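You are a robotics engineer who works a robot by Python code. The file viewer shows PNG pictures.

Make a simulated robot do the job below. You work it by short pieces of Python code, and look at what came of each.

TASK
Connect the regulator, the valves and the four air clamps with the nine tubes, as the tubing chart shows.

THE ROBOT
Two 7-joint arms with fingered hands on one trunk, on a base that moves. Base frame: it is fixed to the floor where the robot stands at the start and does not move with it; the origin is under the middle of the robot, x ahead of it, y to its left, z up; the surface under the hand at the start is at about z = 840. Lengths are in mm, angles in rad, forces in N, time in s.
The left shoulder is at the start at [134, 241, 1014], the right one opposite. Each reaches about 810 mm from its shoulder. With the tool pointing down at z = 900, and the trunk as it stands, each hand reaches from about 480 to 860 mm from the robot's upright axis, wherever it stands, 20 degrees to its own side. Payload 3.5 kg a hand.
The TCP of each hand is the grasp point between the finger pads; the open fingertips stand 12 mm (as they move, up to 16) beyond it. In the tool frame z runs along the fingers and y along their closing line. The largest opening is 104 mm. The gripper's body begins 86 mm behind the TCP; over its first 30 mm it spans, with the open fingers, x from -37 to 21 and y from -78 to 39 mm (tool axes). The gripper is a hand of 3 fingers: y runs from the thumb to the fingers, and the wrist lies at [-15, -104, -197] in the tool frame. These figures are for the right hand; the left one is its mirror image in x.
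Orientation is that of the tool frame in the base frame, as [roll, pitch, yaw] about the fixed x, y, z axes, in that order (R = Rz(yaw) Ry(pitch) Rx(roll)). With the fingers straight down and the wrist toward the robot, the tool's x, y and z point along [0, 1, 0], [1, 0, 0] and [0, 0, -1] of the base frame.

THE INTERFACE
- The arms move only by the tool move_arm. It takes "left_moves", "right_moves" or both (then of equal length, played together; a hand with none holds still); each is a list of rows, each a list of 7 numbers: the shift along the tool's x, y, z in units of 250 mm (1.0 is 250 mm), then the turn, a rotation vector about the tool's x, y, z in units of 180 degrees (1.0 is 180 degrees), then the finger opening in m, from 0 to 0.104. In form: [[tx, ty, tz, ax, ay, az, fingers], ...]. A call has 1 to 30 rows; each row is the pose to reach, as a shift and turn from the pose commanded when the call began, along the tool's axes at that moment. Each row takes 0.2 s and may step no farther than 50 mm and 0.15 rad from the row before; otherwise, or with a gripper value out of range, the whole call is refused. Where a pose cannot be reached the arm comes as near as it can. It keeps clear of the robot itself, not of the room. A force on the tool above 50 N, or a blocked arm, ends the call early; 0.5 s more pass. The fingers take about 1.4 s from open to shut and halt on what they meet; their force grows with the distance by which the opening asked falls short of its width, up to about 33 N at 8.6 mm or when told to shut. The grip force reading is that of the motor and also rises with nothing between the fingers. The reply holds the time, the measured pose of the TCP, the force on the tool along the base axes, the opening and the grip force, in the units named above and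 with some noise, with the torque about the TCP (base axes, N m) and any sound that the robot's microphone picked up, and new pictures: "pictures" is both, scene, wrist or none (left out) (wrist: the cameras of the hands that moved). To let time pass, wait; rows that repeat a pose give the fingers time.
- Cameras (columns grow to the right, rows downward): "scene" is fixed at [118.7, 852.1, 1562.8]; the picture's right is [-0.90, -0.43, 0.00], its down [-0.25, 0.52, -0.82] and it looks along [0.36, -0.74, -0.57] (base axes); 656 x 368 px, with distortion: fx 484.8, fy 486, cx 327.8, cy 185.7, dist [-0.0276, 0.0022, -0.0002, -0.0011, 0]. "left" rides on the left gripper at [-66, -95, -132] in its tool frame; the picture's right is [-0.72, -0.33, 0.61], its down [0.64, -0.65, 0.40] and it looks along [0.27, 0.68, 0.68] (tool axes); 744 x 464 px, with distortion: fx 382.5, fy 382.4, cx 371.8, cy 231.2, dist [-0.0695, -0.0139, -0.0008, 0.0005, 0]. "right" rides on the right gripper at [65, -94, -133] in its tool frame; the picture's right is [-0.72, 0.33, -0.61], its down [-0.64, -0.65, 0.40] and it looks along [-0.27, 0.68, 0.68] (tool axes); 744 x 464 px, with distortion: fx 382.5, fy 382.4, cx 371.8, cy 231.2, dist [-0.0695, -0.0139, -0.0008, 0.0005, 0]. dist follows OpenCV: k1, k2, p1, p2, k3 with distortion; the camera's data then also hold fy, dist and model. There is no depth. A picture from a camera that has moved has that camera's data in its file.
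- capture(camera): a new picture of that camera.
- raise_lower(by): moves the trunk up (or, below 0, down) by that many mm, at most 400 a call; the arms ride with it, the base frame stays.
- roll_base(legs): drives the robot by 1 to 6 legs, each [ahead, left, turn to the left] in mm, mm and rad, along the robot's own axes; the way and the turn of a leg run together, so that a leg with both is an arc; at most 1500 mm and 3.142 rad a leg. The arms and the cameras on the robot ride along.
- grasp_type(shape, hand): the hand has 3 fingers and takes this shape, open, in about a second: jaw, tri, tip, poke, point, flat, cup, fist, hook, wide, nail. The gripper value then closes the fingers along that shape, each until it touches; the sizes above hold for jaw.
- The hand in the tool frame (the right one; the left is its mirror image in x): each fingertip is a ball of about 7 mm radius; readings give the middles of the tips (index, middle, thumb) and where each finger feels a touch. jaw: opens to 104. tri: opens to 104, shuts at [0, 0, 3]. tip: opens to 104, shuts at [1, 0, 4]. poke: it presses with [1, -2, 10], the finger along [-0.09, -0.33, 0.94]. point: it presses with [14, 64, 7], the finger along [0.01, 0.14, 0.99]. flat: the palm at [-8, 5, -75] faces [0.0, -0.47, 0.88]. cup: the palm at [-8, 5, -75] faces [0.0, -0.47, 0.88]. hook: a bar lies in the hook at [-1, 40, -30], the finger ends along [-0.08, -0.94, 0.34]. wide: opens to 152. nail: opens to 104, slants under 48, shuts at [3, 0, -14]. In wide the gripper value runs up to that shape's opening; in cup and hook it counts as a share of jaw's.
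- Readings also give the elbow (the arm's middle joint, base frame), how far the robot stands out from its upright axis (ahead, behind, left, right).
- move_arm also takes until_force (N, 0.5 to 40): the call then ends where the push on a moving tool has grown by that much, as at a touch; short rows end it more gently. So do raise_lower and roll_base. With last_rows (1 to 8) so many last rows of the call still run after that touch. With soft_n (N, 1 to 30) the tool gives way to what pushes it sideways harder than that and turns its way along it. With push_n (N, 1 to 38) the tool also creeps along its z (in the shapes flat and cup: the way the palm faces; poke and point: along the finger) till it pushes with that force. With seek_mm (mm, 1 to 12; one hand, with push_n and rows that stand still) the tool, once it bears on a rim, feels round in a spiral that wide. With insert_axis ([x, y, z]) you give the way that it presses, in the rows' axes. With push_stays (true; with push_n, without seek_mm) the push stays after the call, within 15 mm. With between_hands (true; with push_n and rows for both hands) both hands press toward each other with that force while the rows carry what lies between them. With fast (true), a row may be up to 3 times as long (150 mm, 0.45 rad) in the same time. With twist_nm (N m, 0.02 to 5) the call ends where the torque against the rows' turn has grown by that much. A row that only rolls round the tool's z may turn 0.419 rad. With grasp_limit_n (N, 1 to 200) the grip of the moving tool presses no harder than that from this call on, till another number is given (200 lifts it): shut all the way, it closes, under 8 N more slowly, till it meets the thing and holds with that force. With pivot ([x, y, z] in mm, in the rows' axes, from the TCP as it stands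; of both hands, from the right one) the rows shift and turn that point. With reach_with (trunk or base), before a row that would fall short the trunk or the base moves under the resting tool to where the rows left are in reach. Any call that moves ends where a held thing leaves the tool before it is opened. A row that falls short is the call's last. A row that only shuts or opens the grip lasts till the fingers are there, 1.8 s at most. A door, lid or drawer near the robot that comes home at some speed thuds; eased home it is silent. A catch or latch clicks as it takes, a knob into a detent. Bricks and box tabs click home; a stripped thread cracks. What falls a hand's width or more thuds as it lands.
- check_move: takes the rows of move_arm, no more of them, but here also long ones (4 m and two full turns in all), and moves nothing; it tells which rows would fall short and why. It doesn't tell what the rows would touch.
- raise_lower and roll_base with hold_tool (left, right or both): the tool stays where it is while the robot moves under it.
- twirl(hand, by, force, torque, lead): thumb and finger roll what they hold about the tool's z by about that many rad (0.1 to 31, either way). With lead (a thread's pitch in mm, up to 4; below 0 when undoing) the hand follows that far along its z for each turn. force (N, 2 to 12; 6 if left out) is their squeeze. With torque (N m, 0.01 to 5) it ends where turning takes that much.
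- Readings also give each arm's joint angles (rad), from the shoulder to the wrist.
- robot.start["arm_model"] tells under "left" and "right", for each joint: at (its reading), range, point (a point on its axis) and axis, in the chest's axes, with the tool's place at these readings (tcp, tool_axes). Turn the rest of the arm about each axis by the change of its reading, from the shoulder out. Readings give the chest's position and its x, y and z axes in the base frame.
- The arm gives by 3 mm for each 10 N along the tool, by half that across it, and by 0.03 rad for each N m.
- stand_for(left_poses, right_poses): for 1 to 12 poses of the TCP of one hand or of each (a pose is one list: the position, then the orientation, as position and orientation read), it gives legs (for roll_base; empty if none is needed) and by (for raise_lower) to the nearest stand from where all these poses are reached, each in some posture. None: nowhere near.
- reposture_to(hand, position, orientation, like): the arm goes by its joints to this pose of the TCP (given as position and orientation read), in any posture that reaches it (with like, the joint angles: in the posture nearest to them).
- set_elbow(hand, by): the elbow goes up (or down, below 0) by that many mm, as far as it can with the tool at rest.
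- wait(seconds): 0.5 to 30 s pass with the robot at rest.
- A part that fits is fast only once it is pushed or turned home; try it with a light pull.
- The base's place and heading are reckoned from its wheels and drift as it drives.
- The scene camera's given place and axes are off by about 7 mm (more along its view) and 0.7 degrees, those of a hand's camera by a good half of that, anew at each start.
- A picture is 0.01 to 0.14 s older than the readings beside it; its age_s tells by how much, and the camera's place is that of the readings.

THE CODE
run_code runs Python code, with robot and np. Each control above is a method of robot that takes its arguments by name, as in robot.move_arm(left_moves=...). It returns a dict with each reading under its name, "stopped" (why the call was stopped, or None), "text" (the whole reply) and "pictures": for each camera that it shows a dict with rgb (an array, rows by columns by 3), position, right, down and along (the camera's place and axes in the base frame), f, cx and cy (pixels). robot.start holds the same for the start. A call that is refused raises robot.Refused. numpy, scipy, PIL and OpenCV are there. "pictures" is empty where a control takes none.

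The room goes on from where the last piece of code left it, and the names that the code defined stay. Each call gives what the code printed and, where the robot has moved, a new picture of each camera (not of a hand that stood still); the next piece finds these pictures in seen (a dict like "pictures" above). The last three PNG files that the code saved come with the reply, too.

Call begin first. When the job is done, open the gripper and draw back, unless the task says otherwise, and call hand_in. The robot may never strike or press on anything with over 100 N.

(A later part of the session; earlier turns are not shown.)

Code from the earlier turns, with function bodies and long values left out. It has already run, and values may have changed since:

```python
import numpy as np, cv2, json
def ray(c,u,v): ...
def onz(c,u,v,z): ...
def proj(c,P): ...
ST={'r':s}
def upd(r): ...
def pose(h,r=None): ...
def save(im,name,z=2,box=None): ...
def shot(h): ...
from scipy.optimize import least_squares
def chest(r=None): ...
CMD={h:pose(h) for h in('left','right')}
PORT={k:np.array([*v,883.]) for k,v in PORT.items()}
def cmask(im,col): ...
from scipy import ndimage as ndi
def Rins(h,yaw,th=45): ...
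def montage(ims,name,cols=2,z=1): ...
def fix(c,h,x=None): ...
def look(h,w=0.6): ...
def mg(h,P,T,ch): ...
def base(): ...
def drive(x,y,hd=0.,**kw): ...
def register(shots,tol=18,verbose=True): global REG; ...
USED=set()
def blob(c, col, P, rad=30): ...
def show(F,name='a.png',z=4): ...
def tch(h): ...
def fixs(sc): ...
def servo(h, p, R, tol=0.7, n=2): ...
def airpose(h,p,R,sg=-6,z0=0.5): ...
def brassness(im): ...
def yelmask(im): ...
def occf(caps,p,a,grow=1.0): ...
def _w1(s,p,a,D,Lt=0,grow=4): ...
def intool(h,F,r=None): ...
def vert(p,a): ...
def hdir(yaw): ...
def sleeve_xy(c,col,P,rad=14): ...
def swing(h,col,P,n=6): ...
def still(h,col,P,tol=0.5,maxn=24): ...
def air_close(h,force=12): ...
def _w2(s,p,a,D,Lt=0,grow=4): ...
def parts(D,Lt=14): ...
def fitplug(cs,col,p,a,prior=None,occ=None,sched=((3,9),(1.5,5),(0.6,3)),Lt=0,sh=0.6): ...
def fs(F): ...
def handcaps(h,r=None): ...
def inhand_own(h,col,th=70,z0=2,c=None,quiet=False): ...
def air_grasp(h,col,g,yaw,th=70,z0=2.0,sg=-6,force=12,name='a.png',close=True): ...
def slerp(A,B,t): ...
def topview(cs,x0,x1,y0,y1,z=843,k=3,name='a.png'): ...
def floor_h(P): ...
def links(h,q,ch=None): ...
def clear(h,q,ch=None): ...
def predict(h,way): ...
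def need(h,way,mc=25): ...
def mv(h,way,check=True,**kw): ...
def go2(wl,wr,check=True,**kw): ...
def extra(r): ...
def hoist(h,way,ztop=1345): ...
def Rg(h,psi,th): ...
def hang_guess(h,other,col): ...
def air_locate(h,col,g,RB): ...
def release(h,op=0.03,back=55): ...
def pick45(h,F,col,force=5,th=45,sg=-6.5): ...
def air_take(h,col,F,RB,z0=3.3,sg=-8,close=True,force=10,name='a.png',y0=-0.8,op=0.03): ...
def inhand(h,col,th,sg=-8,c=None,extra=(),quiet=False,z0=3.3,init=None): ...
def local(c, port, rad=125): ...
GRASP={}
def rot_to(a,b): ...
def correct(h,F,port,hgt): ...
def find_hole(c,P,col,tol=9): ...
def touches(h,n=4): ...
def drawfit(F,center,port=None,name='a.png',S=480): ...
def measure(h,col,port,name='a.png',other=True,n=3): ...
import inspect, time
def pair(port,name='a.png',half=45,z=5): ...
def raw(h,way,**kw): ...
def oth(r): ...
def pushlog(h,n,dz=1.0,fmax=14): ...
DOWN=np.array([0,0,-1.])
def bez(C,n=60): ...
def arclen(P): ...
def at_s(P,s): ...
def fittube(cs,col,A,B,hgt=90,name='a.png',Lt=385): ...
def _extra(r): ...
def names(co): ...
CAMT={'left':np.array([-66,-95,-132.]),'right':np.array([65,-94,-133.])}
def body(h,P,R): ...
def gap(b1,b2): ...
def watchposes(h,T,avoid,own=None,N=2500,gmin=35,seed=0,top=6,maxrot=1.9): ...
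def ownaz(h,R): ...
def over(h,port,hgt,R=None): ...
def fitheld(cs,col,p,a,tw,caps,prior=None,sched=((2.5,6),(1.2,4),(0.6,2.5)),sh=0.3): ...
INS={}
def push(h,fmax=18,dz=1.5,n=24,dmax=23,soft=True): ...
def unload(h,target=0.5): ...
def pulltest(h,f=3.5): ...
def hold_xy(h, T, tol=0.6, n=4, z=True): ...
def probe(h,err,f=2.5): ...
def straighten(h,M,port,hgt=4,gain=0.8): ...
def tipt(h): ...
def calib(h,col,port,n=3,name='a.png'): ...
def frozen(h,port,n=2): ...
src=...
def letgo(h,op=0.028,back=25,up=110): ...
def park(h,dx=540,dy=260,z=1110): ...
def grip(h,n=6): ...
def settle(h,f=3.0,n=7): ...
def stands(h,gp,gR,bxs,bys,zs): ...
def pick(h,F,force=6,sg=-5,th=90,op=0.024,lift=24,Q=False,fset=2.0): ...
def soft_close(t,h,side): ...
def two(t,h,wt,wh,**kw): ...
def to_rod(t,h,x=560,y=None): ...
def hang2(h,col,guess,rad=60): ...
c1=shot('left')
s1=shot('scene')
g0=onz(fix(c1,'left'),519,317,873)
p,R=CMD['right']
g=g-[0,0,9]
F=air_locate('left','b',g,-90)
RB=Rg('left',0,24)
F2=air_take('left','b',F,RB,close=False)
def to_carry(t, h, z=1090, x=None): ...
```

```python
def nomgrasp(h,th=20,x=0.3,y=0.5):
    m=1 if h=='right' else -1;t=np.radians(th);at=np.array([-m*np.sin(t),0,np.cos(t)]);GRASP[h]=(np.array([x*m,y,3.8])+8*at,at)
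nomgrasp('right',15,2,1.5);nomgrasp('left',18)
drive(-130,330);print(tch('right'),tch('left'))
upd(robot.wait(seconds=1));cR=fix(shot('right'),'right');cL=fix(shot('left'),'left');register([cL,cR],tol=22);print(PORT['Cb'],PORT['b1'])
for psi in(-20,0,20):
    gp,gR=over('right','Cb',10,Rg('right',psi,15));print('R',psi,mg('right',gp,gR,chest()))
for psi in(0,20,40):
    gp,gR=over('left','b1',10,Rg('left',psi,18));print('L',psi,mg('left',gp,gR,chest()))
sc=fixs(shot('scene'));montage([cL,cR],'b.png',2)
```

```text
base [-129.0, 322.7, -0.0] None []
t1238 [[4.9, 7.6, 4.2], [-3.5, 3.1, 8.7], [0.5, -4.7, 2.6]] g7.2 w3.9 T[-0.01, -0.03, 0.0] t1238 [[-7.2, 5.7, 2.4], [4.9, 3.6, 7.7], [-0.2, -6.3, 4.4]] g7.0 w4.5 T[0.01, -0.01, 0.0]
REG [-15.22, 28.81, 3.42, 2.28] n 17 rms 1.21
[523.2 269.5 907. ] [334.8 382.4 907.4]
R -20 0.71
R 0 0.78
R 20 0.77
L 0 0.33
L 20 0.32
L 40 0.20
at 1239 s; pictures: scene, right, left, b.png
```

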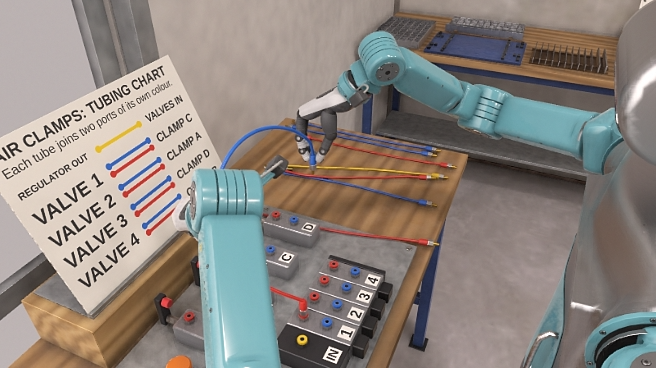

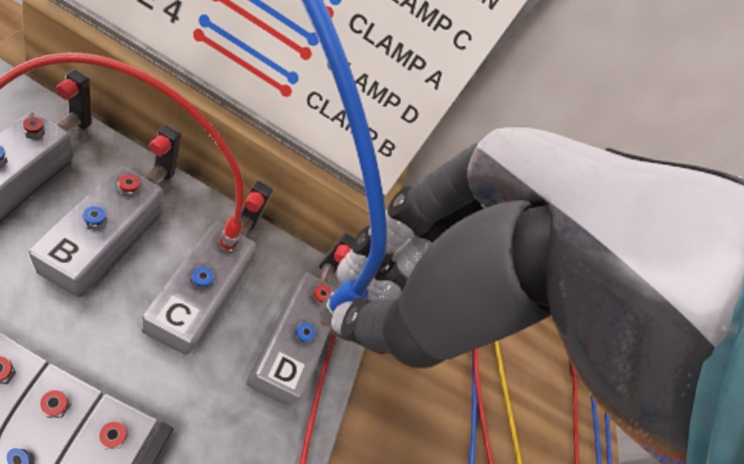

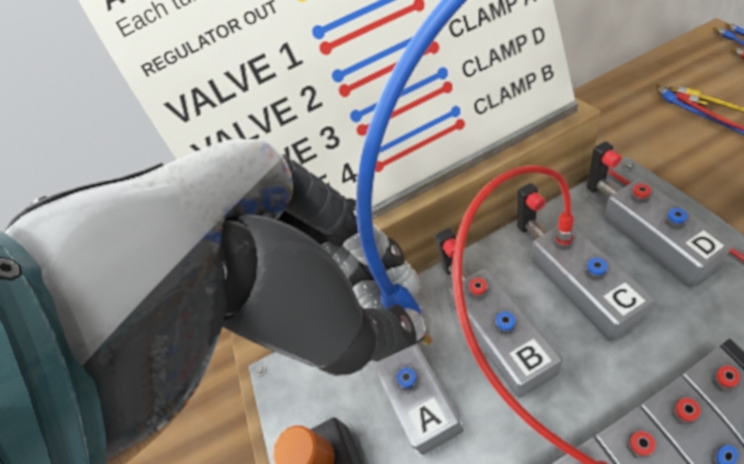

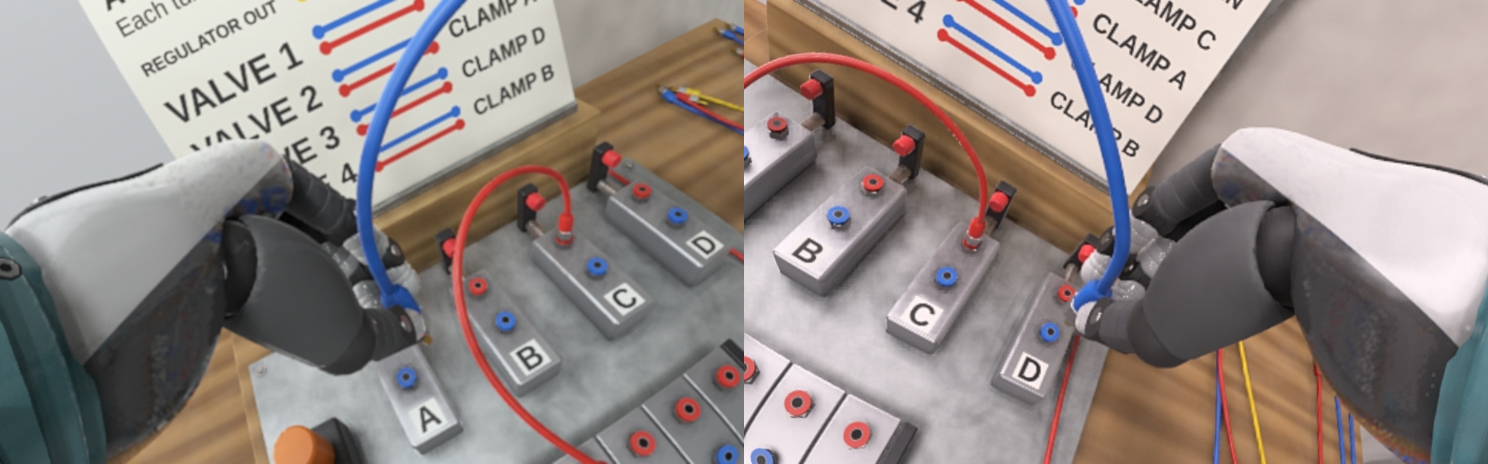

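```python
def fitloop(cs,col,A,B,name='a.png',Lt=388,bulges=(-90,0,90)):
    dts=[]
    for c in cs:
        m=cmask(c['rgb'],col);dts.append(ndi.distance_transform_edt(~m)-ndi.distance_transform_edt(m)*0.5+2)
    up=np.array([0,0,1.]);lat=np.cross(up,B-A);lat/=np.linalg.norm(lat);sols=[]
    cv=lambda x:bez([A,A+up*x[0],x[1:4],x[4:7],B])
    for bl in bulges:
        hh=np.sqrt(max(170**2-bl**2*1.5,60**2));x0=np.r_[80,A+(B-A)*.1+up*hh+lat*bl*1.5,A+(B-A)*.65+up*hh*.6+lat*bl*1.3]
        def f(x):
            P=cv(x);r=[]
            for c,dt in zip(cs,dts):
                uv=proj(c,P);ok=(uv[:,0]>1)&(uv[:,0]<dt.shape[1]-2)&(uv[:,1]>1)&(uv[:,1]<dt.shape[0]-2)
                r.append(np.where(ok,ndi.map_coordinates(dt,[uv[:,1],uv[:,0]],order=1,mode='nearest'),4))
            return np.r_[np.concatenate(r),(arclen(P)[-1]-Lt)/3,(x-x0)/80]
        sols.append(least_squares(f,x0,loss='soft_l1',f_scale=3,x_scale=10))
    so=min(sols,key=lambda z:z.cost);P=cv(so.x);ims=[]
    for c in cs:
        im=c['rgb'].copy()
        for u,v in proj(c,P[::2]): cv2.circle(im,(int(u),int(v)),1,(0,255,0),-1)
        ims.append(im)
    if name: montage(ims,name,2)
    print('L %.0f cost %.0f'%(arclen(P)[-1],so.cost));return P
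LP=fitloop([cL,cR],'r',PORT['Cr']+[0,0,31],PORT['r1']+[0,0,31])
for k in range(0,390,40): print(k,at_s(LP,k)[0])
def body(h,P,R):
    m=1 if h=='right' else -1
    L=[([0,0,0],25),([0,10,-45],35),([-5*m,-15,-95],48),([-12*m,-60,-150],48),([-15*m,-104,-197],55),(CAMT[h],28),(CAMT[h]*[.6,1,1.1],28)]
    if ST['r'].get(h+'_touch'): L.append(([-8*m,0,30],8))
    return [(P+R@np.array(x,float),r) for x,r in L]
_src=inspect.getsource(watchposes).replace("maxrot=1.9):","maxrot=1.9,ok=None):").replace("and gap(b,avoid)>gmin: break","and gap(b,avoid)>gmin and (ok is None or ok(P,R,b)): break")
open('wp2.py','w').write(_src);exec(compile(_src,'wp2.py','exec'))
def tether(port,loops=(),lo=150,hi=310):
    def ok(P,R,b):
        d=np.linalg.norm(P-PORT[port]-[0,0,45])
        return lo<d<hi and all(gap(b,[(q,3) for q in L[::3]])>5 for L in loops)
    return ok
gp,gR=over('right','Cb',18,Rg('right',0,15))
WP=watchposes('left',PORT['Cb']+[0,0,20],body('right',gp,gR),ownaz('right',gR),ok=tether('Cb',[LP]),maxrot=1.2);print(ownaz('right',gR))
def pw(WP):
    for w in WP: print(w['P'],'z',w['R'][:,2],'y',w['R'][:,1],np.round(w['uv'],2),'el %.0f az %.0f d %d mm %.2f gap %.0f sc %.1f'%(w['el'],w['az'],w['dist'],w['mm'],w['gap'],w['sc']))
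pw(WP)
```

```text
L 390 cost 419
0 [568.  272.4 938. ]
40 [566.8 279.8 977.1]
80 [ 564.4  299.2 1011.8]
120 [ 560.5  330.2 1036. ]
160 [ 551.9  368.4 1039.2]
200 [ 534.9  399.3 1021.5]
240 [509.3 415.4 995.9]
280 [477.2 417.9 972.4]
320 [442.1 410.7 954.9]
360 [406.2 397.5 943.5]
163.2100708869931
[582.2 496.7 992.9] z [ 0.2 -0.3 -0.9] y [ 0.7 -0.7  0.4] [ 0.7 -0.3] el 28 az 104 d 340 mm 0.67 gap 187 sc 4.2
[ 559.2  431.  1013.4] z [ 0.4 -0.3 -0.9] y [ 0.4 -0.8  0.5] [ 0.6 -0.2] el 28 az 115 d 300 mm 0.87 gap 118 sc 4.3
[545.1 466.9 997.7] z [-0.1 -0.6 -0.8] y [ 0.9 -0.3  0.2] [0.6 0.1] el 36 az 106 d 340 mm 0.85 gap 152 sc 4.4
[ 592.   401.3 1024.5] z [-0.1 -0.6 -0.8] y [ 0.9 -0.4  0.2] [0.7 0.3] el 48 az 100 d 300 mm 0.16 gap 100 sc 4.4
[ 547.9  462.6 1001. ] z [ 0.1 -0.4 -0.9] y [ 0.5 -0.8  0.4] [ 0.4 -0.2] el 29 az 109 d 340 mm 0.79 gap 148 sc 4.5
[526.6 446.3 992.3] z [-0.  -0.7 -0.7] y [ 0.7 -0.5  0.5] [0.4 0.1] el 25 az 110 d 340 mm 0.73 gap 130 sc 4.5
at 1239 s; pictures: a.png
```

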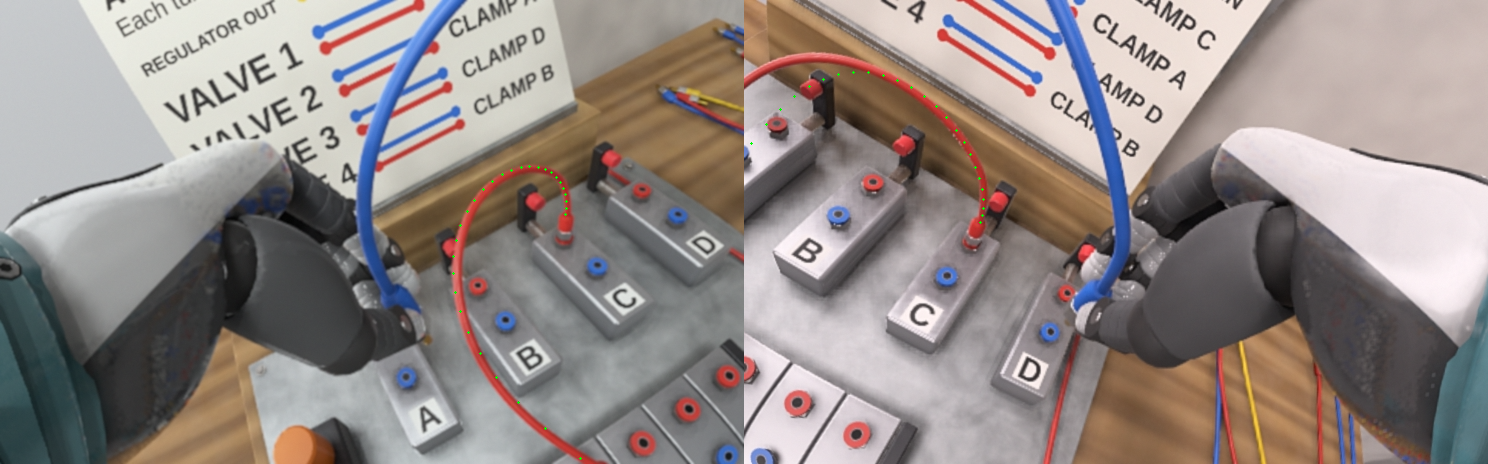

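```python
def squeeze(h,f=10):
    mv(h,[(*CMD[h],0.0),(*CMD[h],0.0)],grasp_limit_n=f,strict=False)
w=WP[4];gp,gR=over('right','Cb',22,Rg('right',0,15));gp=gp+[-12,-26,0]
go2((np.array([520,475,1085.]),slerp(CMD['left'][1],w['R'],0.7)),(gp+[-20,-20,70],gR),step=14,astep=0.07)
go2((w['P']+[0,5,12],w['R']),(gp,gR),step=12,astep=0.07);squeeze('right');print(tch('right'),tch('left'))
calib('right','b','Cb')
```

```text
t1244 [[7.4, 7.3, 4.1], [-3.0, 3.3, 5.5], [1.9, -5.0, 2.3]] g6.7 w4.8 T[0.01, 0.02, 0.02] t1244 [[-7.6, 5.9, 3.1], [4.3, 3.6, 5.4], [-0.7, -5.4, 4.3]] g7.1 w4.0 T[0.0, 0.03, -0.03]
tip-port [-10.7 -24.7  21.6] tilt [ 2.4 -4. ] cost 12 off [0.1, 0.5] b [0.2, 0.54] [4, 3] tool [ 1.1  0.7 14. ] [-18.7   2.5  54.1]
tip-port [-10.5 -25.   21.6] tilt [ 2.9 -4.5] cost 11 off [0.1, 0.6] b [0.2, 0.55] [4, 3] tool [ 0.9  0.8 14. ] [-19.4   3.   53.8]
tip-port [-10.4 -25.1  21.5] tilt [ 3.  -4.7] cost 11 off [0.1, 0.7] b [0.2, 0.55] [4, 3] tool [ 0.9  0.8 14.1] [-19.5   3.1  53.8]
frozen tip [-7.5  2.1 37.5] axis [-19.4   3.   53.8] spread [0.6 0.4 0.1 0.8 0.6 0.3]
at 1247 s; pictures: scene, right, left, a.png
```

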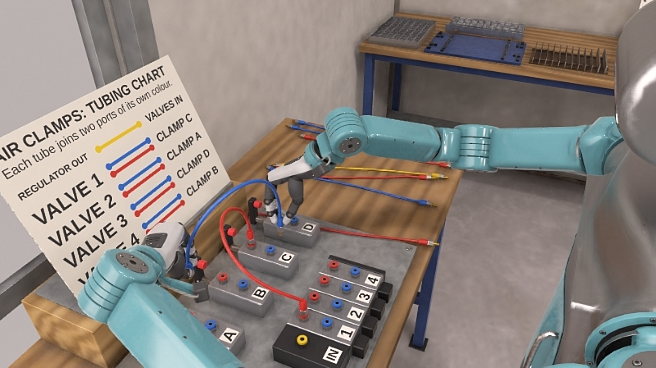

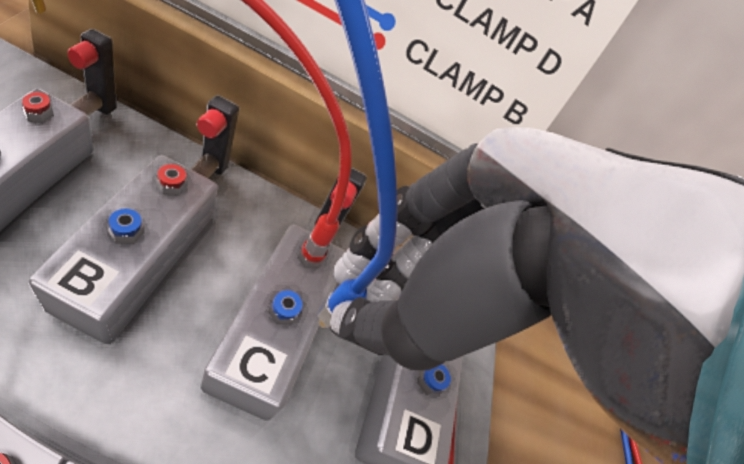

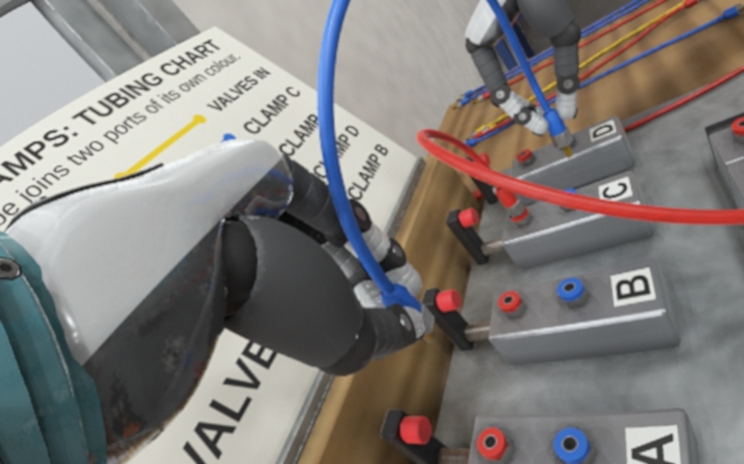

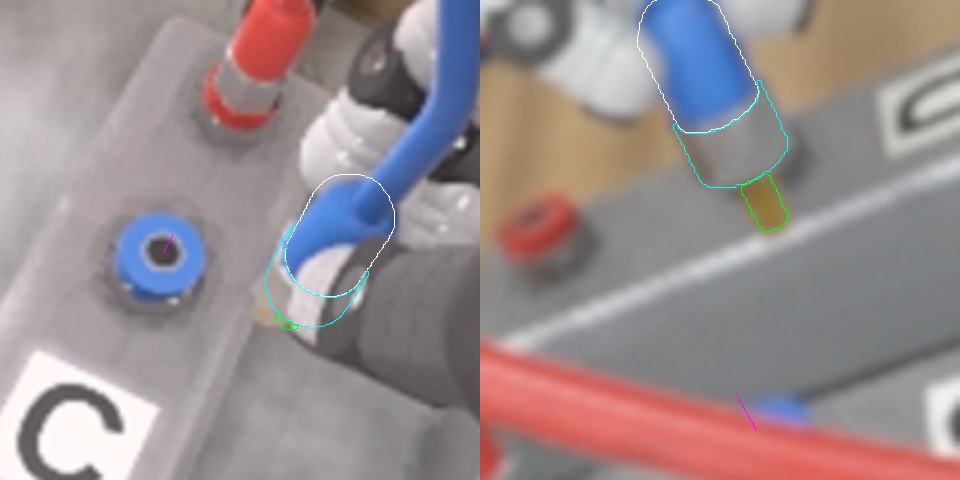

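```python
print(tch('right'))
src=src.replace("(h1>0.2)","(h1>0.11)")
open('fh3.py','w').write(src);exec(compile(src,'fh3.py','exec'))
calib('right','b','Cb',n=3);print(tch('right'))
```

```text
t1247 [[6.8, 6.8, 4.6], [-2.9, 3.1, 5.6], [1.8, -4.9, 2.0]] g7.2 w4.8 T[-0.01, 0.03, 0.05]
tip-port [-11.4 -22.2  21.9] tilt [ 1.4 -0. ] cost 16 off [0.3, 0.5] b [0.19, 0.55] [4, 3] tool [ 1.9  0.5 13.8] [-15.1   1.5  55.3]
tip-port [-11.5 -22.   22.2] tilt [ 1.4 -0.2] cost 16 off [0.3, 0.5] b [0.19, 0.55] [4, 3] tool [ 2.2  0.5 13.6] [-15.3   1.5  55.2]
tip-port [-11.5 -22.   22.2] tilt [1.3 0.2] cost 15 off [0.3, 0.4] b [0.19, 0.55] [4, 3] tool [ 2.   0.4 13.6] [-14.9   1.4  55.3]
frozen tip [-4.5  1.1 37.7] axis [-15.1   1.5  55.3] spread [0.2 0.1 0.2 0.4 0.1 0.1]
t1250 [[7.4, 6.7, 3.7], [-3.1, 3.6, 5.3], [1.8, -5.5, 1.6]] g6.8 w4.8 T[0.02, 0.0, 0.01]
at 1250 s; pictures: scene, a.png
```

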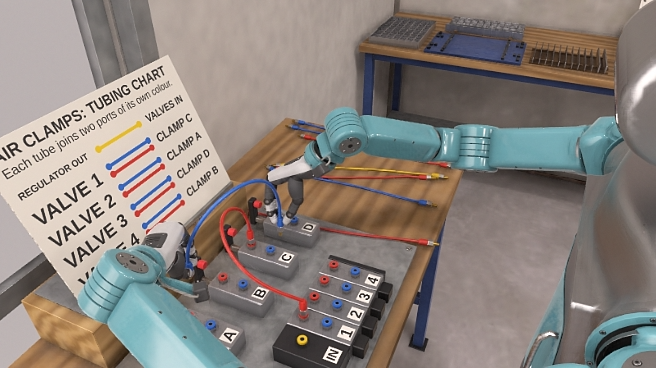

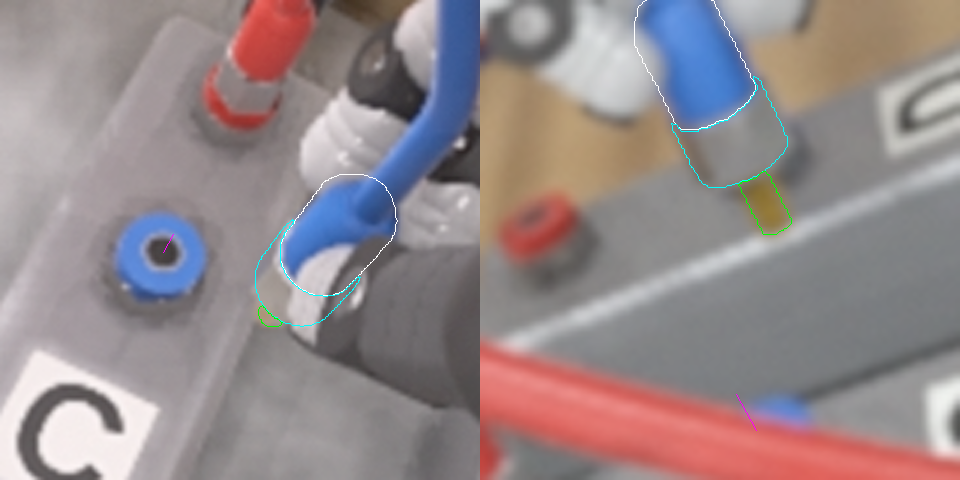

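```python
def align_probe(h,port):
    M=frozen(h,port,1);straighten(h,M,port,9,1.0);M=frozen(h,port,1)
    p,R=CMD[h];mv(h,(p-M['err']+[0,0,4.5],R),step=2);M=frozen(h,port,2)
    return probe(h,M['err'])
d=align_probe('right','Cb')
if d>3.2:
    if push('right'): pulltest('right')
pair('Cb',half=30)
```

```text
frozen err [-11.5 -22.   22.1] tilt [ 1.4 -0. ] ['Br', 'Bb', 'Cb', 'Db']
frozen err [-1.7  0.2 10.3] tilt [ 0.2 -0.2] ['Br', 'Bb', 'Db']
frozen err [0.3 0.8 5.3] tilt [ 0.2 -0.2] ['Br', 'Bb', 'Db']
xy residual [ 0.3  0.8 -1.1]
probe depth 4.7 [ 1.1 -0.9] [-0.4, 0.0, 0.3] t1263 [[7.3, 7.1, 4.3], [-2.5, 2.6, 5.0], [1.5, -5.1, 3.3]] g8.6 w4.1 T[0.01, 0.0, -0.01]
d4.1 F[0.2 0.4 1.5] w5.5  | d5.9 F[ 0.2 -0.2  3.8] w3.2  | d6.3 F[-0.2  0.3  4.7] w3.4  | d5.3 F[0.1 0.2 6.1] w3.4  | d8.1 F[0.9 0.6 4.6] w3.4  | d8.3 F[-0.2  0.3  6.1] w3.4  | d8.1 F[0.1 0.4 8.1] w3.6  | d8.6 F[-0.1  0.8  9.7] w4.4  | d11.0 F[-0.2  0.6 10.4] w4.5  | d11.5 F[-0.8  0.5 10.7] w4.5  | d11.2 F[-0.2  1.  11. ] w4.9  | d11.7 F[ 0.   0.3 12.8] w4.7  | d13.2 F[-0.7  0.2 13.4] w3.5  | d14.6 F[-0.1  0.1 15.1] w3.5  | d15.3 F[-0.2  0.  16. ] w3.7  | d15.5 F[-0.  -0.9 15.8] w4.0  | d19.1 F[-1.2  0.9 14.2] w3.3  | d21.9 F[-0.5  0.2 12.5] w4.2  | d24.7 F[-0.3  1.3 10.9] w4.2  | t1277 [[8.5, 8.3, 4.8], None, [1.1, -3.8, 3.1]] g9.8 w4.2 T[0.03, -0.02, -0.01]
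at 1277 s; pictures: scene, right, a.png
```

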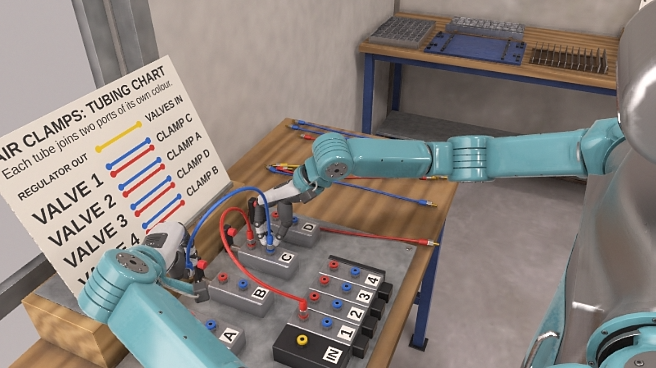

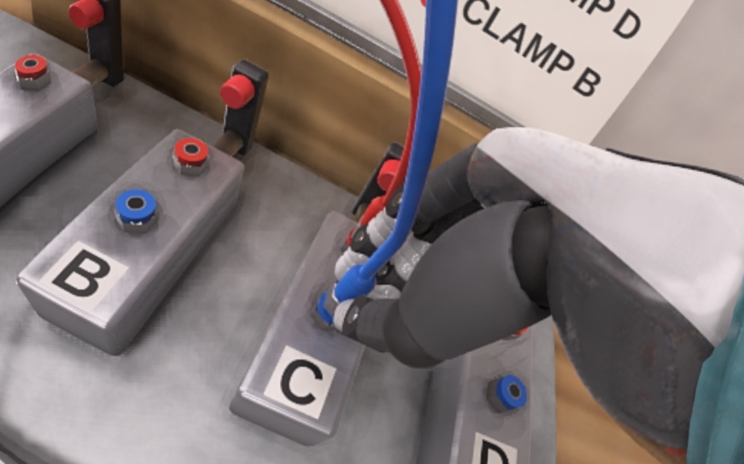

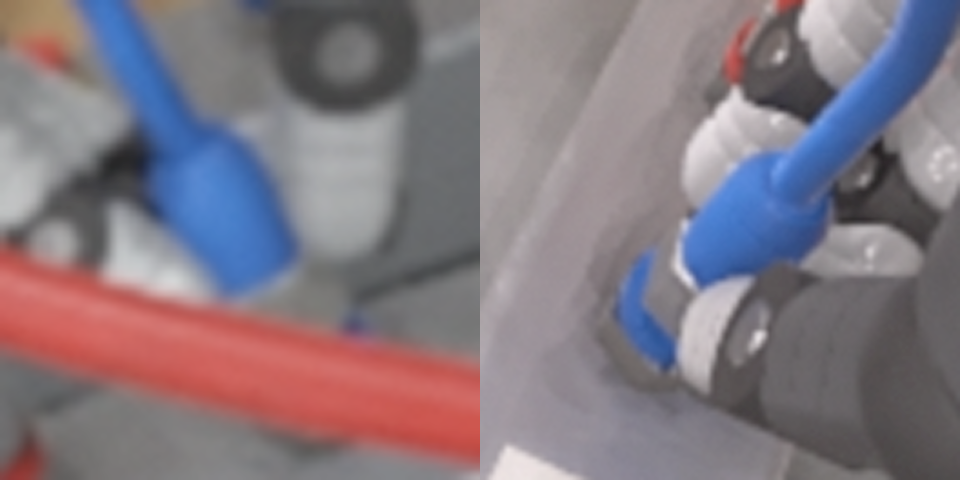

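```python
unload('right',0);p,R=CMD['right'];mv('right',[(p,R,0.026),(p,R,0.026)],strict=False);p,R=CMD['right']
mv('right',[(p+[0,0,14],R),(p+[0,-22,22],R)],step=5);upd(robot.wait(seconds=.6))
def seat(port,col,hs=('left','right'),name='a.png'):
    cs=[local(fix(shot(h),h),port)[0] for h in hs];p=PORT[port]+[0,0,12]
    F=fitplug(cs,col,p,DOWN,lambda pp,aa:list((pp-p)[:2]*1.5)+list(aa[:2]*40),occ=[occf(handcaps('left')+handcaps('right'),p,DOWN,0.5)]*len(cs),sched=((1.5,4),(0.6,2.5)),sh=0.4)
    print(port,'height of sleeve base over port %.1f'%(F['p'][2]-PORT[port][2]),fs(F))
    if name: drawfit(F,p,port,name)
    return F
F=seat('Cb','b');F=seat('Cr','r',name='b.png')
```

```text
Cb height of sleeve base over port 13.7 p[523.4 269.7 920.7] a[  0.2  -0.  -57.3] cost 21.9 off[0.1, 0.4] dr[ 0.4 -0.1] b[0.0, 0.0]
Cr height of sleeve base over port 17.3 p[567.6 271.6 924.3] a[  0.6  -0.2 -57.3] cost 106.9 off[0.9, 1.1] dr[ 2.6 -4.7] b[0.0, 0.0]
at 1284 s; pictures: scene, right, a.png, b.png
```

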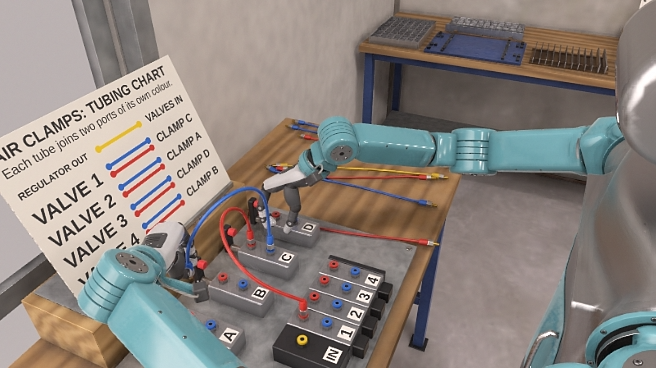

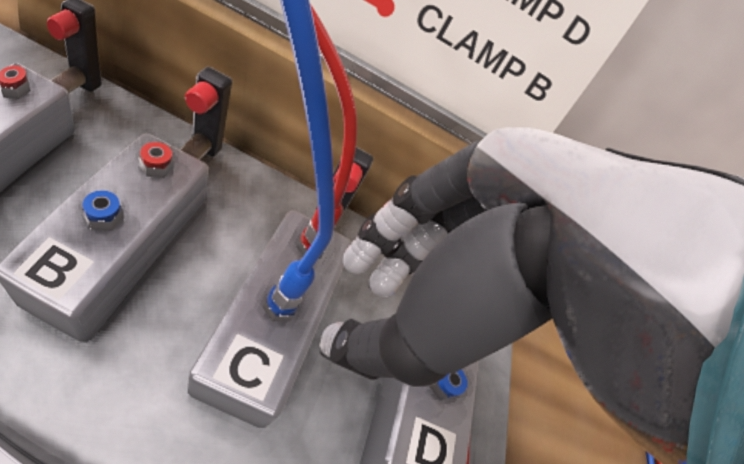

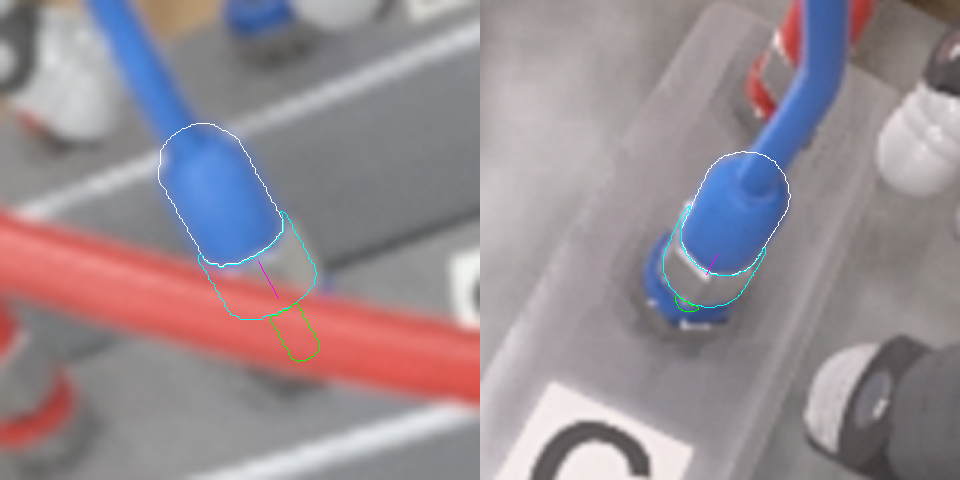

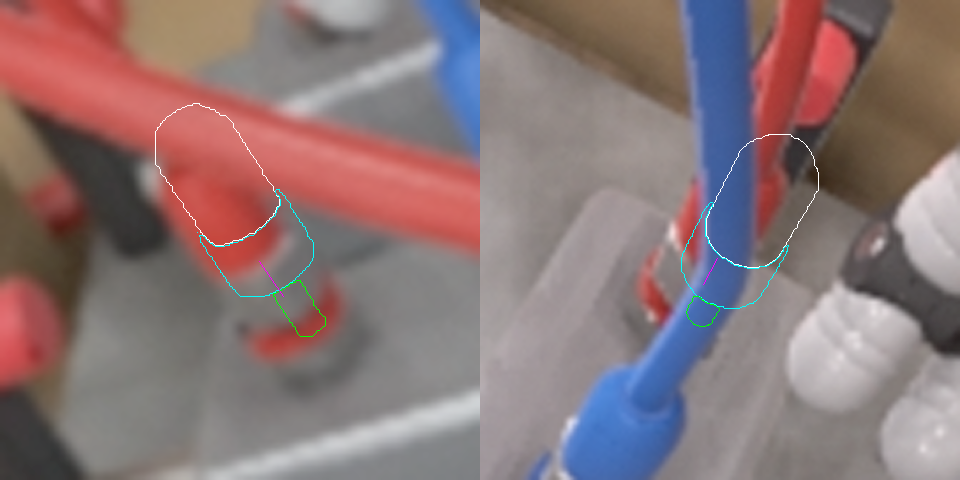

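```python
def regrasp(h,port,col,R=None,sg=-10,force=14,op=0.026):
    c0=fix(look(h),h);c,_=local(c0,port);p=PORT[port]+[0,0,13]
    F=fitplug([c],col,p,DOWN,lambda pp,aa:list((pp-p)[:2]*1.5)+list(aa[:2]*60)+[(pp[2]-p[2])/3],occ=[occf(handcaps(h),p,DOWN,0.5)],sched=((1.5,4),(0.6,2.5)))
    pp=F['p']-(c['position']-c0['position']);print('plug',pp,fs(F));R=CMD[h][1] if R is None else R;m=1 if h=='right' else -1
    tg=pp+[0,0,-sg]-R@np.array([0.3*m,-0.3,3.3]);mv(h,[(tg+[0,0,12],R,op),(tg,R)],step=5);print(hold_xy(h,tg,0.7,3))
    INS['Z0']=pose(h)[0][2]+25-(F['p'][2]-PORT[port][2]);air_close(h,force);r=upd(robot.wait(seconds=1));print(r[h+'_mean force'],tch(h))
regrasp('right','Cb','b',Rg('right',0,12))
if push('right',fmax=24,dz=2,dmax=21): pulltest('right')
pair('Cb',half=30)
```

```text
plug [523.8 269.  920.3] p[523.2 270.  920.7] a[  0.1   0.  -57.3] cost 19.4 off[0.0] dr[-0.1] b[0.0]
[-0.   0.   0.1]
t1291 [[5.5, 4.9, 3.0], [-6.2, 6.0, 5.0], [-0.4, -5.1, 3.9]] g4.4 w2.2 T[-0.01, -0.01, -0.01]
t1292 [[5.5, 4.2, 3.2], [-6.5, 7.0, 5.6], [-1.0, -4.3, 3.9]] g9.9 w1.0 T[-0.04, -0.03, 0.03]
[-0.5, 0.56, 0.55] t1294 [[5.0, 4.2, 2.5], [-6.1, 6.9, 5.2], [-0.9, -4.8, 4.4]] g9.9 w0.8 T[-0.01, -0.04, 0.01]
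d11.0 F[-1.1  0.2  3.9] w1.5  | d11.3 F[-2.4 -0.5  5.9] w1.3  | d11.3 F[-1.4 -1.1  8.3] w1.4 ['heard: snap'] | t1296 [[3.6, 5.1, 2.7], [-6.3, 6.9, 5.1], [-1.3, -5.5, 3.2]] g14.6 w1.4 T[-0.03, 0.01, 0.01]
pull [-1.19, 1.51, -4.57] rise 0.3 True
at 1300 s; pictures: scene, right, a.png
```

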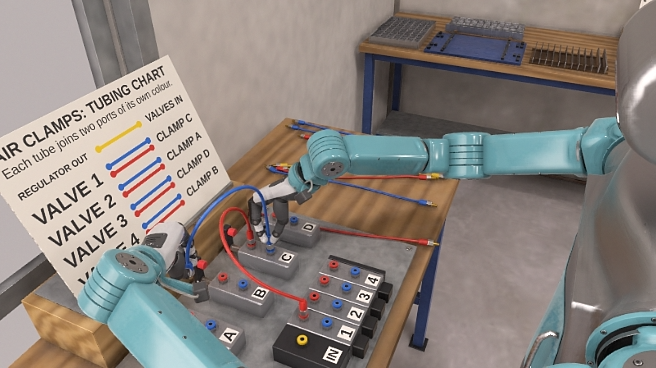

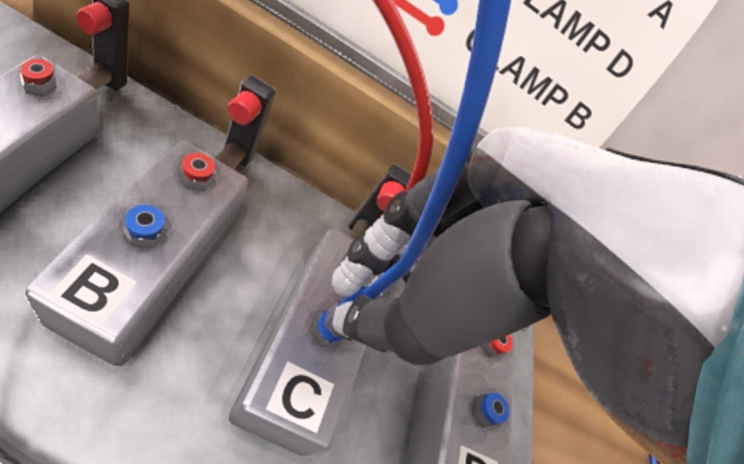

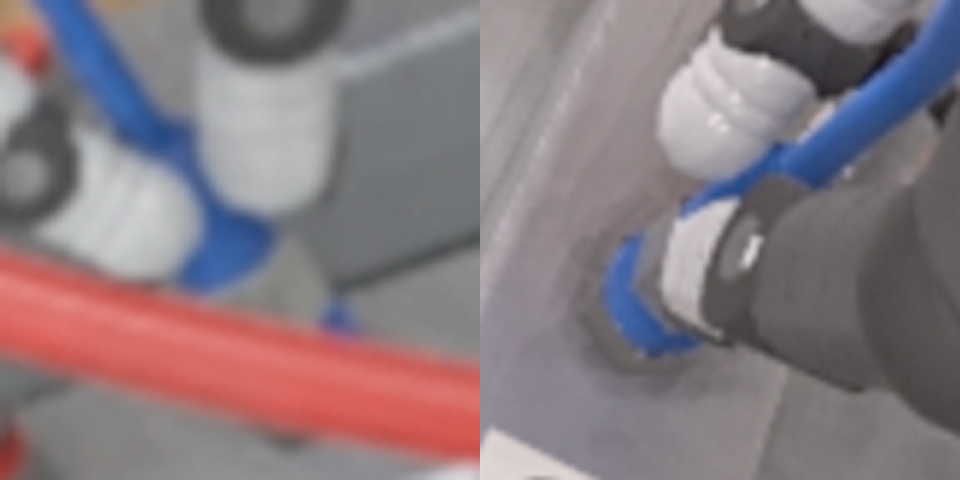

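```python
USED.add('Cb')
p,R=CMD['right'];mv('right',[(p,R,0.026),(p,R,0.026)],strict=False);p,R=CMD['right']
mv('right',[(p+[0,0,8],R),(p+[0,-30,25],R),(p+[10,-75,45],Rg('right',0,45))],step=8);c=look('right')
save(c,'a.png',3,box=(100,100,420,340))
```

```text
at 1306 s; pictures: scene, right, a.png
```

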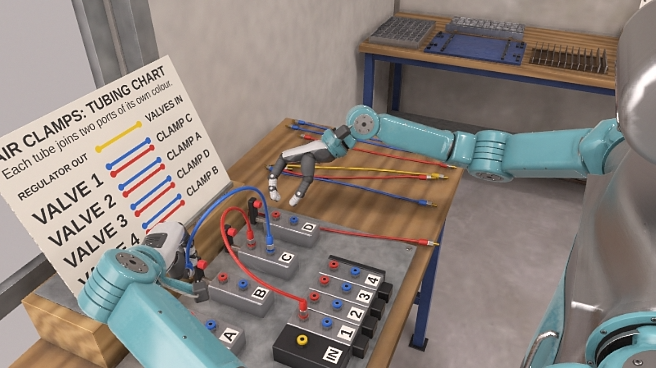

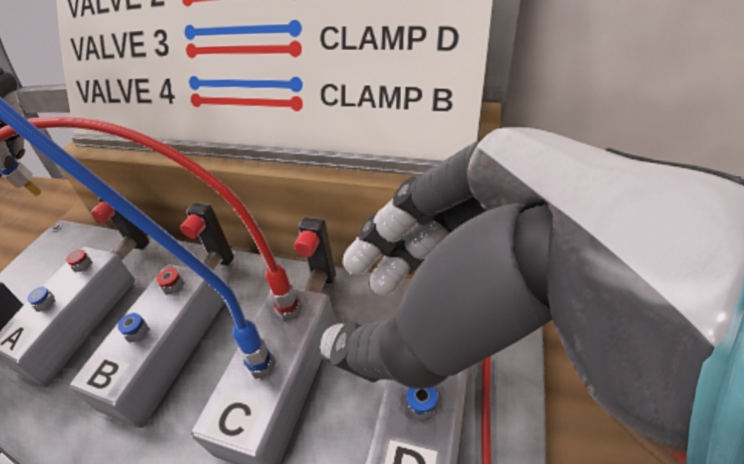

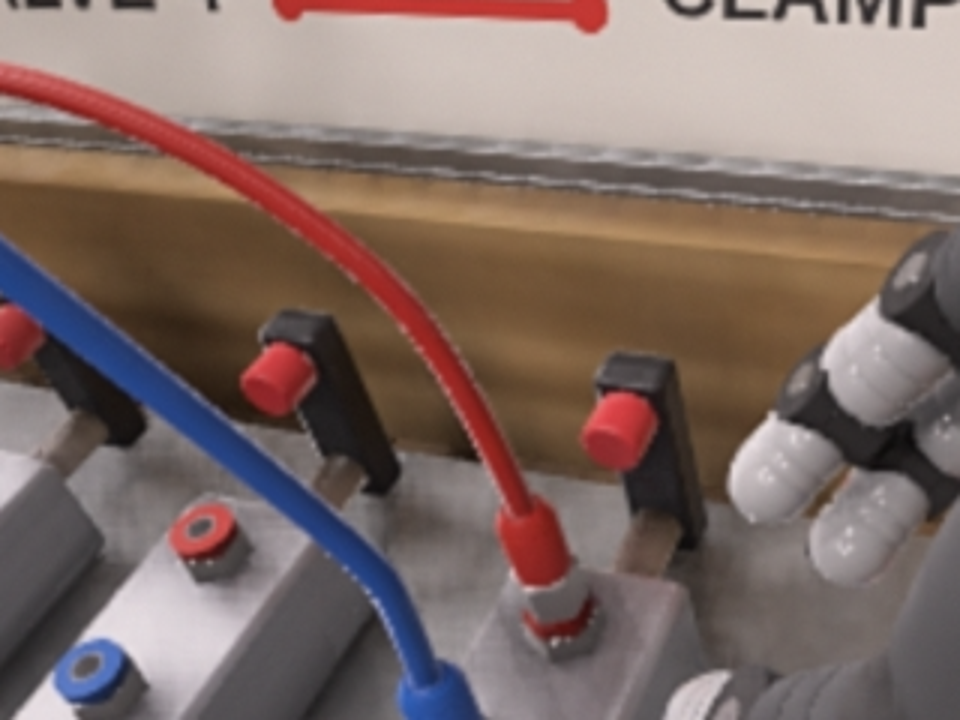

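```python
save(c,'a.png',6,box=(190,250,340,400))
F=seat('Cb','b',('right',),None);F=seat('Cr','r',('right',),None)
```

```text
Cb height of sleeve base over port 13.3 p[523.4 269.3 920.3] a[ -0.2   0.2 -57.3] cost 6.0 off[0.0] dr[-0.2] b[0.0]
Cr height of sleeve base over port 12.8 p[567.6 272.8 919.8] a[  0.3  -0.3 -57.3] cost 2.4 off[0.0] dr[-0.6] b[0.0]
at 1306 s; pictures: a.png
```

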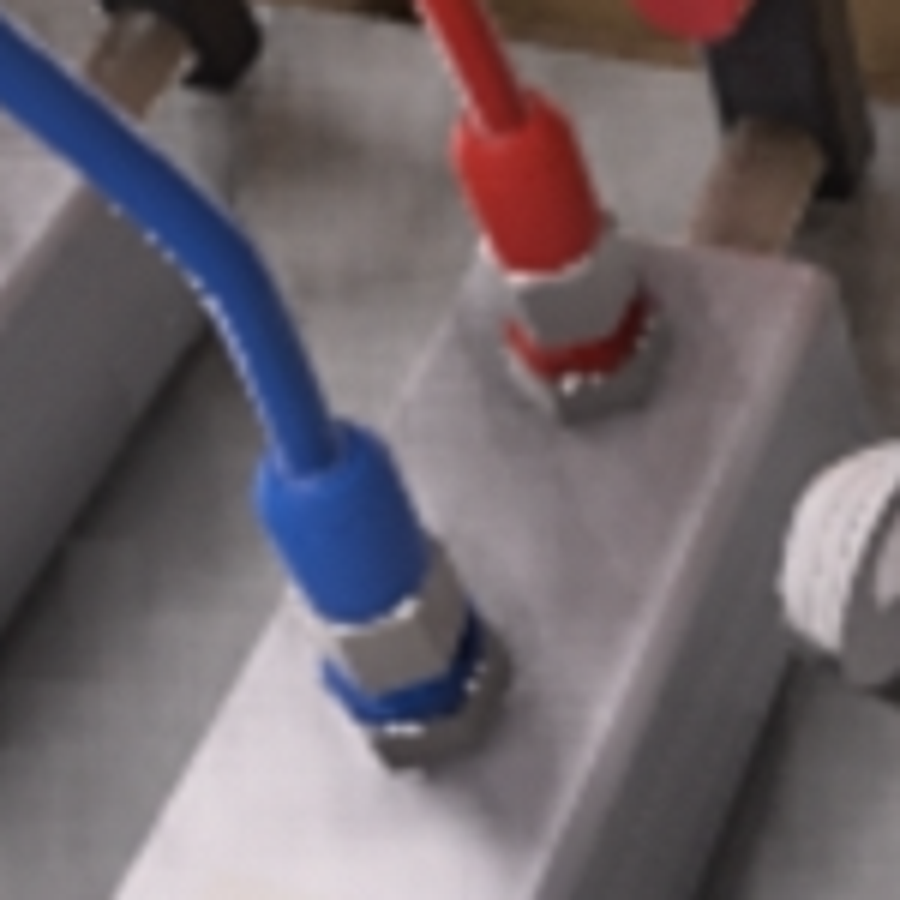

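```python
p,R=CMD['right'];mv('right',[(p+[-20,-40,70],R),(np.array([430,110,1080.]),Rg('right',0,20))])
for psi in(10,30,50):
    gp,gR=over('left','b1',10,Rg('left',psi,18));print('psi',psi);stands('left',gp,gR,(-130,-190,-250),(180,250,320),(1195,))
```

```text
psi 10
-130 1195 ['0.21/284', '0.22/284', '0.30/279']
-190 1195 ['0.45/284', '0.47/284', '0.54/284']
-250 1195 ['0.72/284', '0.73/284', '0.80/284']
psi 30
-130 1195 ['0.16/1063', '0.22/1069', '0.29/289']
-190 1195 ['0.40/1061', '0.45/1072', '0.40/1077']
-250 1195 ['0.66/1090', '0.58/1071', '0.52/1072']
psi 50
-130 1195 ['0.20/1085', '0.15/297', '0.15/225']
-190 1195 ['0.31/1081', '0.25/1092', '0.23/1094']
-250 1195 ['0.41/1076', '0.34/1081', '0.31/1087']
at 1308 s; pictures: scene, right
```

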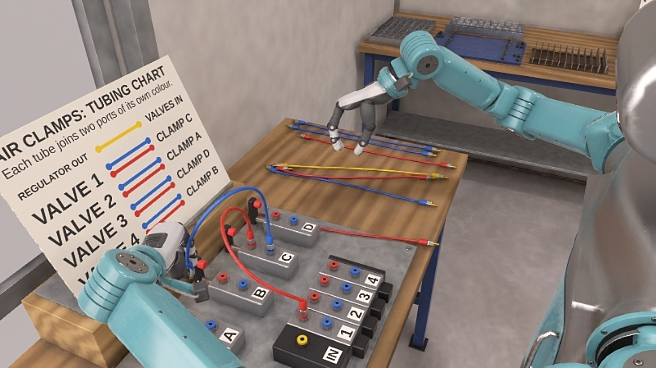

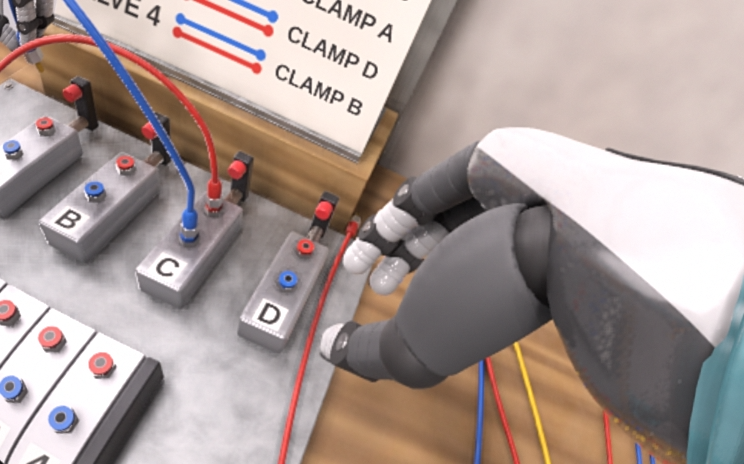

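```python
p,R=CMD['left'];mv('left',[(p+[-10,5,45],R),(np.array([480,470,1060.]),Rg('left',10,18))],step=12,astep=0.07);print(tch('left'))
drive(-220,315);print(tch('left'),pose('left')[0])
upd(robot.wait(seconds=.6));cR=fix(shot('right'),'right');cL=fix(shot('left'),'left');register([cL,cR]);print(PORT['b1'])
gp,gR=over('left','b1',22,Rg('left',25,18));gp=gp+[-5,24,0]
mv('left',[(gp+[10,10,50],gR),(gp,gR)],step=12,astep=0.07);print(tch('left'))
WP=watchposes('right',PORT['b1']+[0,10,25],body('left',gp,gR),ownaz('left',gR));print(ownaz('left',gR));pw(WP)
```

```text
t1313 [[-8.9, 5.9, 3.5], [3.6, 3.9, 5.2], [-1.2, -5.1, 3.8]] g7.5 w4.0 T[-0.02, 0.0, 0.0]
base [-217.8, 318.0, 0.004] None []
t1314 [[-8.4, 6.3, 4.0], [4.3, 4.0, 4.7], [-1.8, -5.0, 4.6]] g7.1 w4.0 T[-0.03, 0.0, 0.01] [ 392.9  462.8 1060.7]
REG [-15.18, 28.29, 0.79, 2.24] n 24 rms 0.57
[334.9 382.  904.8]
t1318 [[-7.8, 5.7, 4.1], [4.0, 4.2, 5.3], [-1.1, -4.9, 4.1]] g7.6 w4.0 T[0.03, 0.01, 0.02]
-141.9730860375857
[249.7 368.7 856.3] z [ 0.4  0.3 -0.8] y [ 0.5 -0.9 -0. ] [-0.5 -0.4] el 27 az 164 d 170 mm 0.14 gap 36 sc 2.8
[269.3 347.3 922.8] z [ 0.6  0.  -0.8] y [ 0.6 -0.7  0.4] [-0.4 -0. ] el 26 az 160 d 200 mm 0.14 gap 44 sc 2.9
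[259.7 321.3 935.6] z [ 0.8 -0.1 -0.7] y [ 0.4 -0.7  0.5] [-0.6  0.1] el 22 az 163 d 200 mm 0.13 gap 57 sc 3.1
[451.2 362.1 978.2] z [ 0.3  0.3 -0.9] y [-0.1  0.9  0.3] [-0.6 -0.3] el 37 az -82 d 200 mm 0.27 gap 56 sc 3.3
[433.1 355.9 996.9] z [ 0.5  0.6 -0.7] y [-0.3  0.8  0.5] [-0.5 -0.3] el 22 az -88 d 200 mm 0.53 gap 46 sc 3.3
[239.8 351.1 880.1] z [ 0.6  0.3 -0.7] y [ 0.4 -0.9  0. ] [-0.6 -0.2] el 26 az 170 d 200 mm 0.13 gap 50 sc 3.3
at 1318 s; pictures: scene, right, left
```

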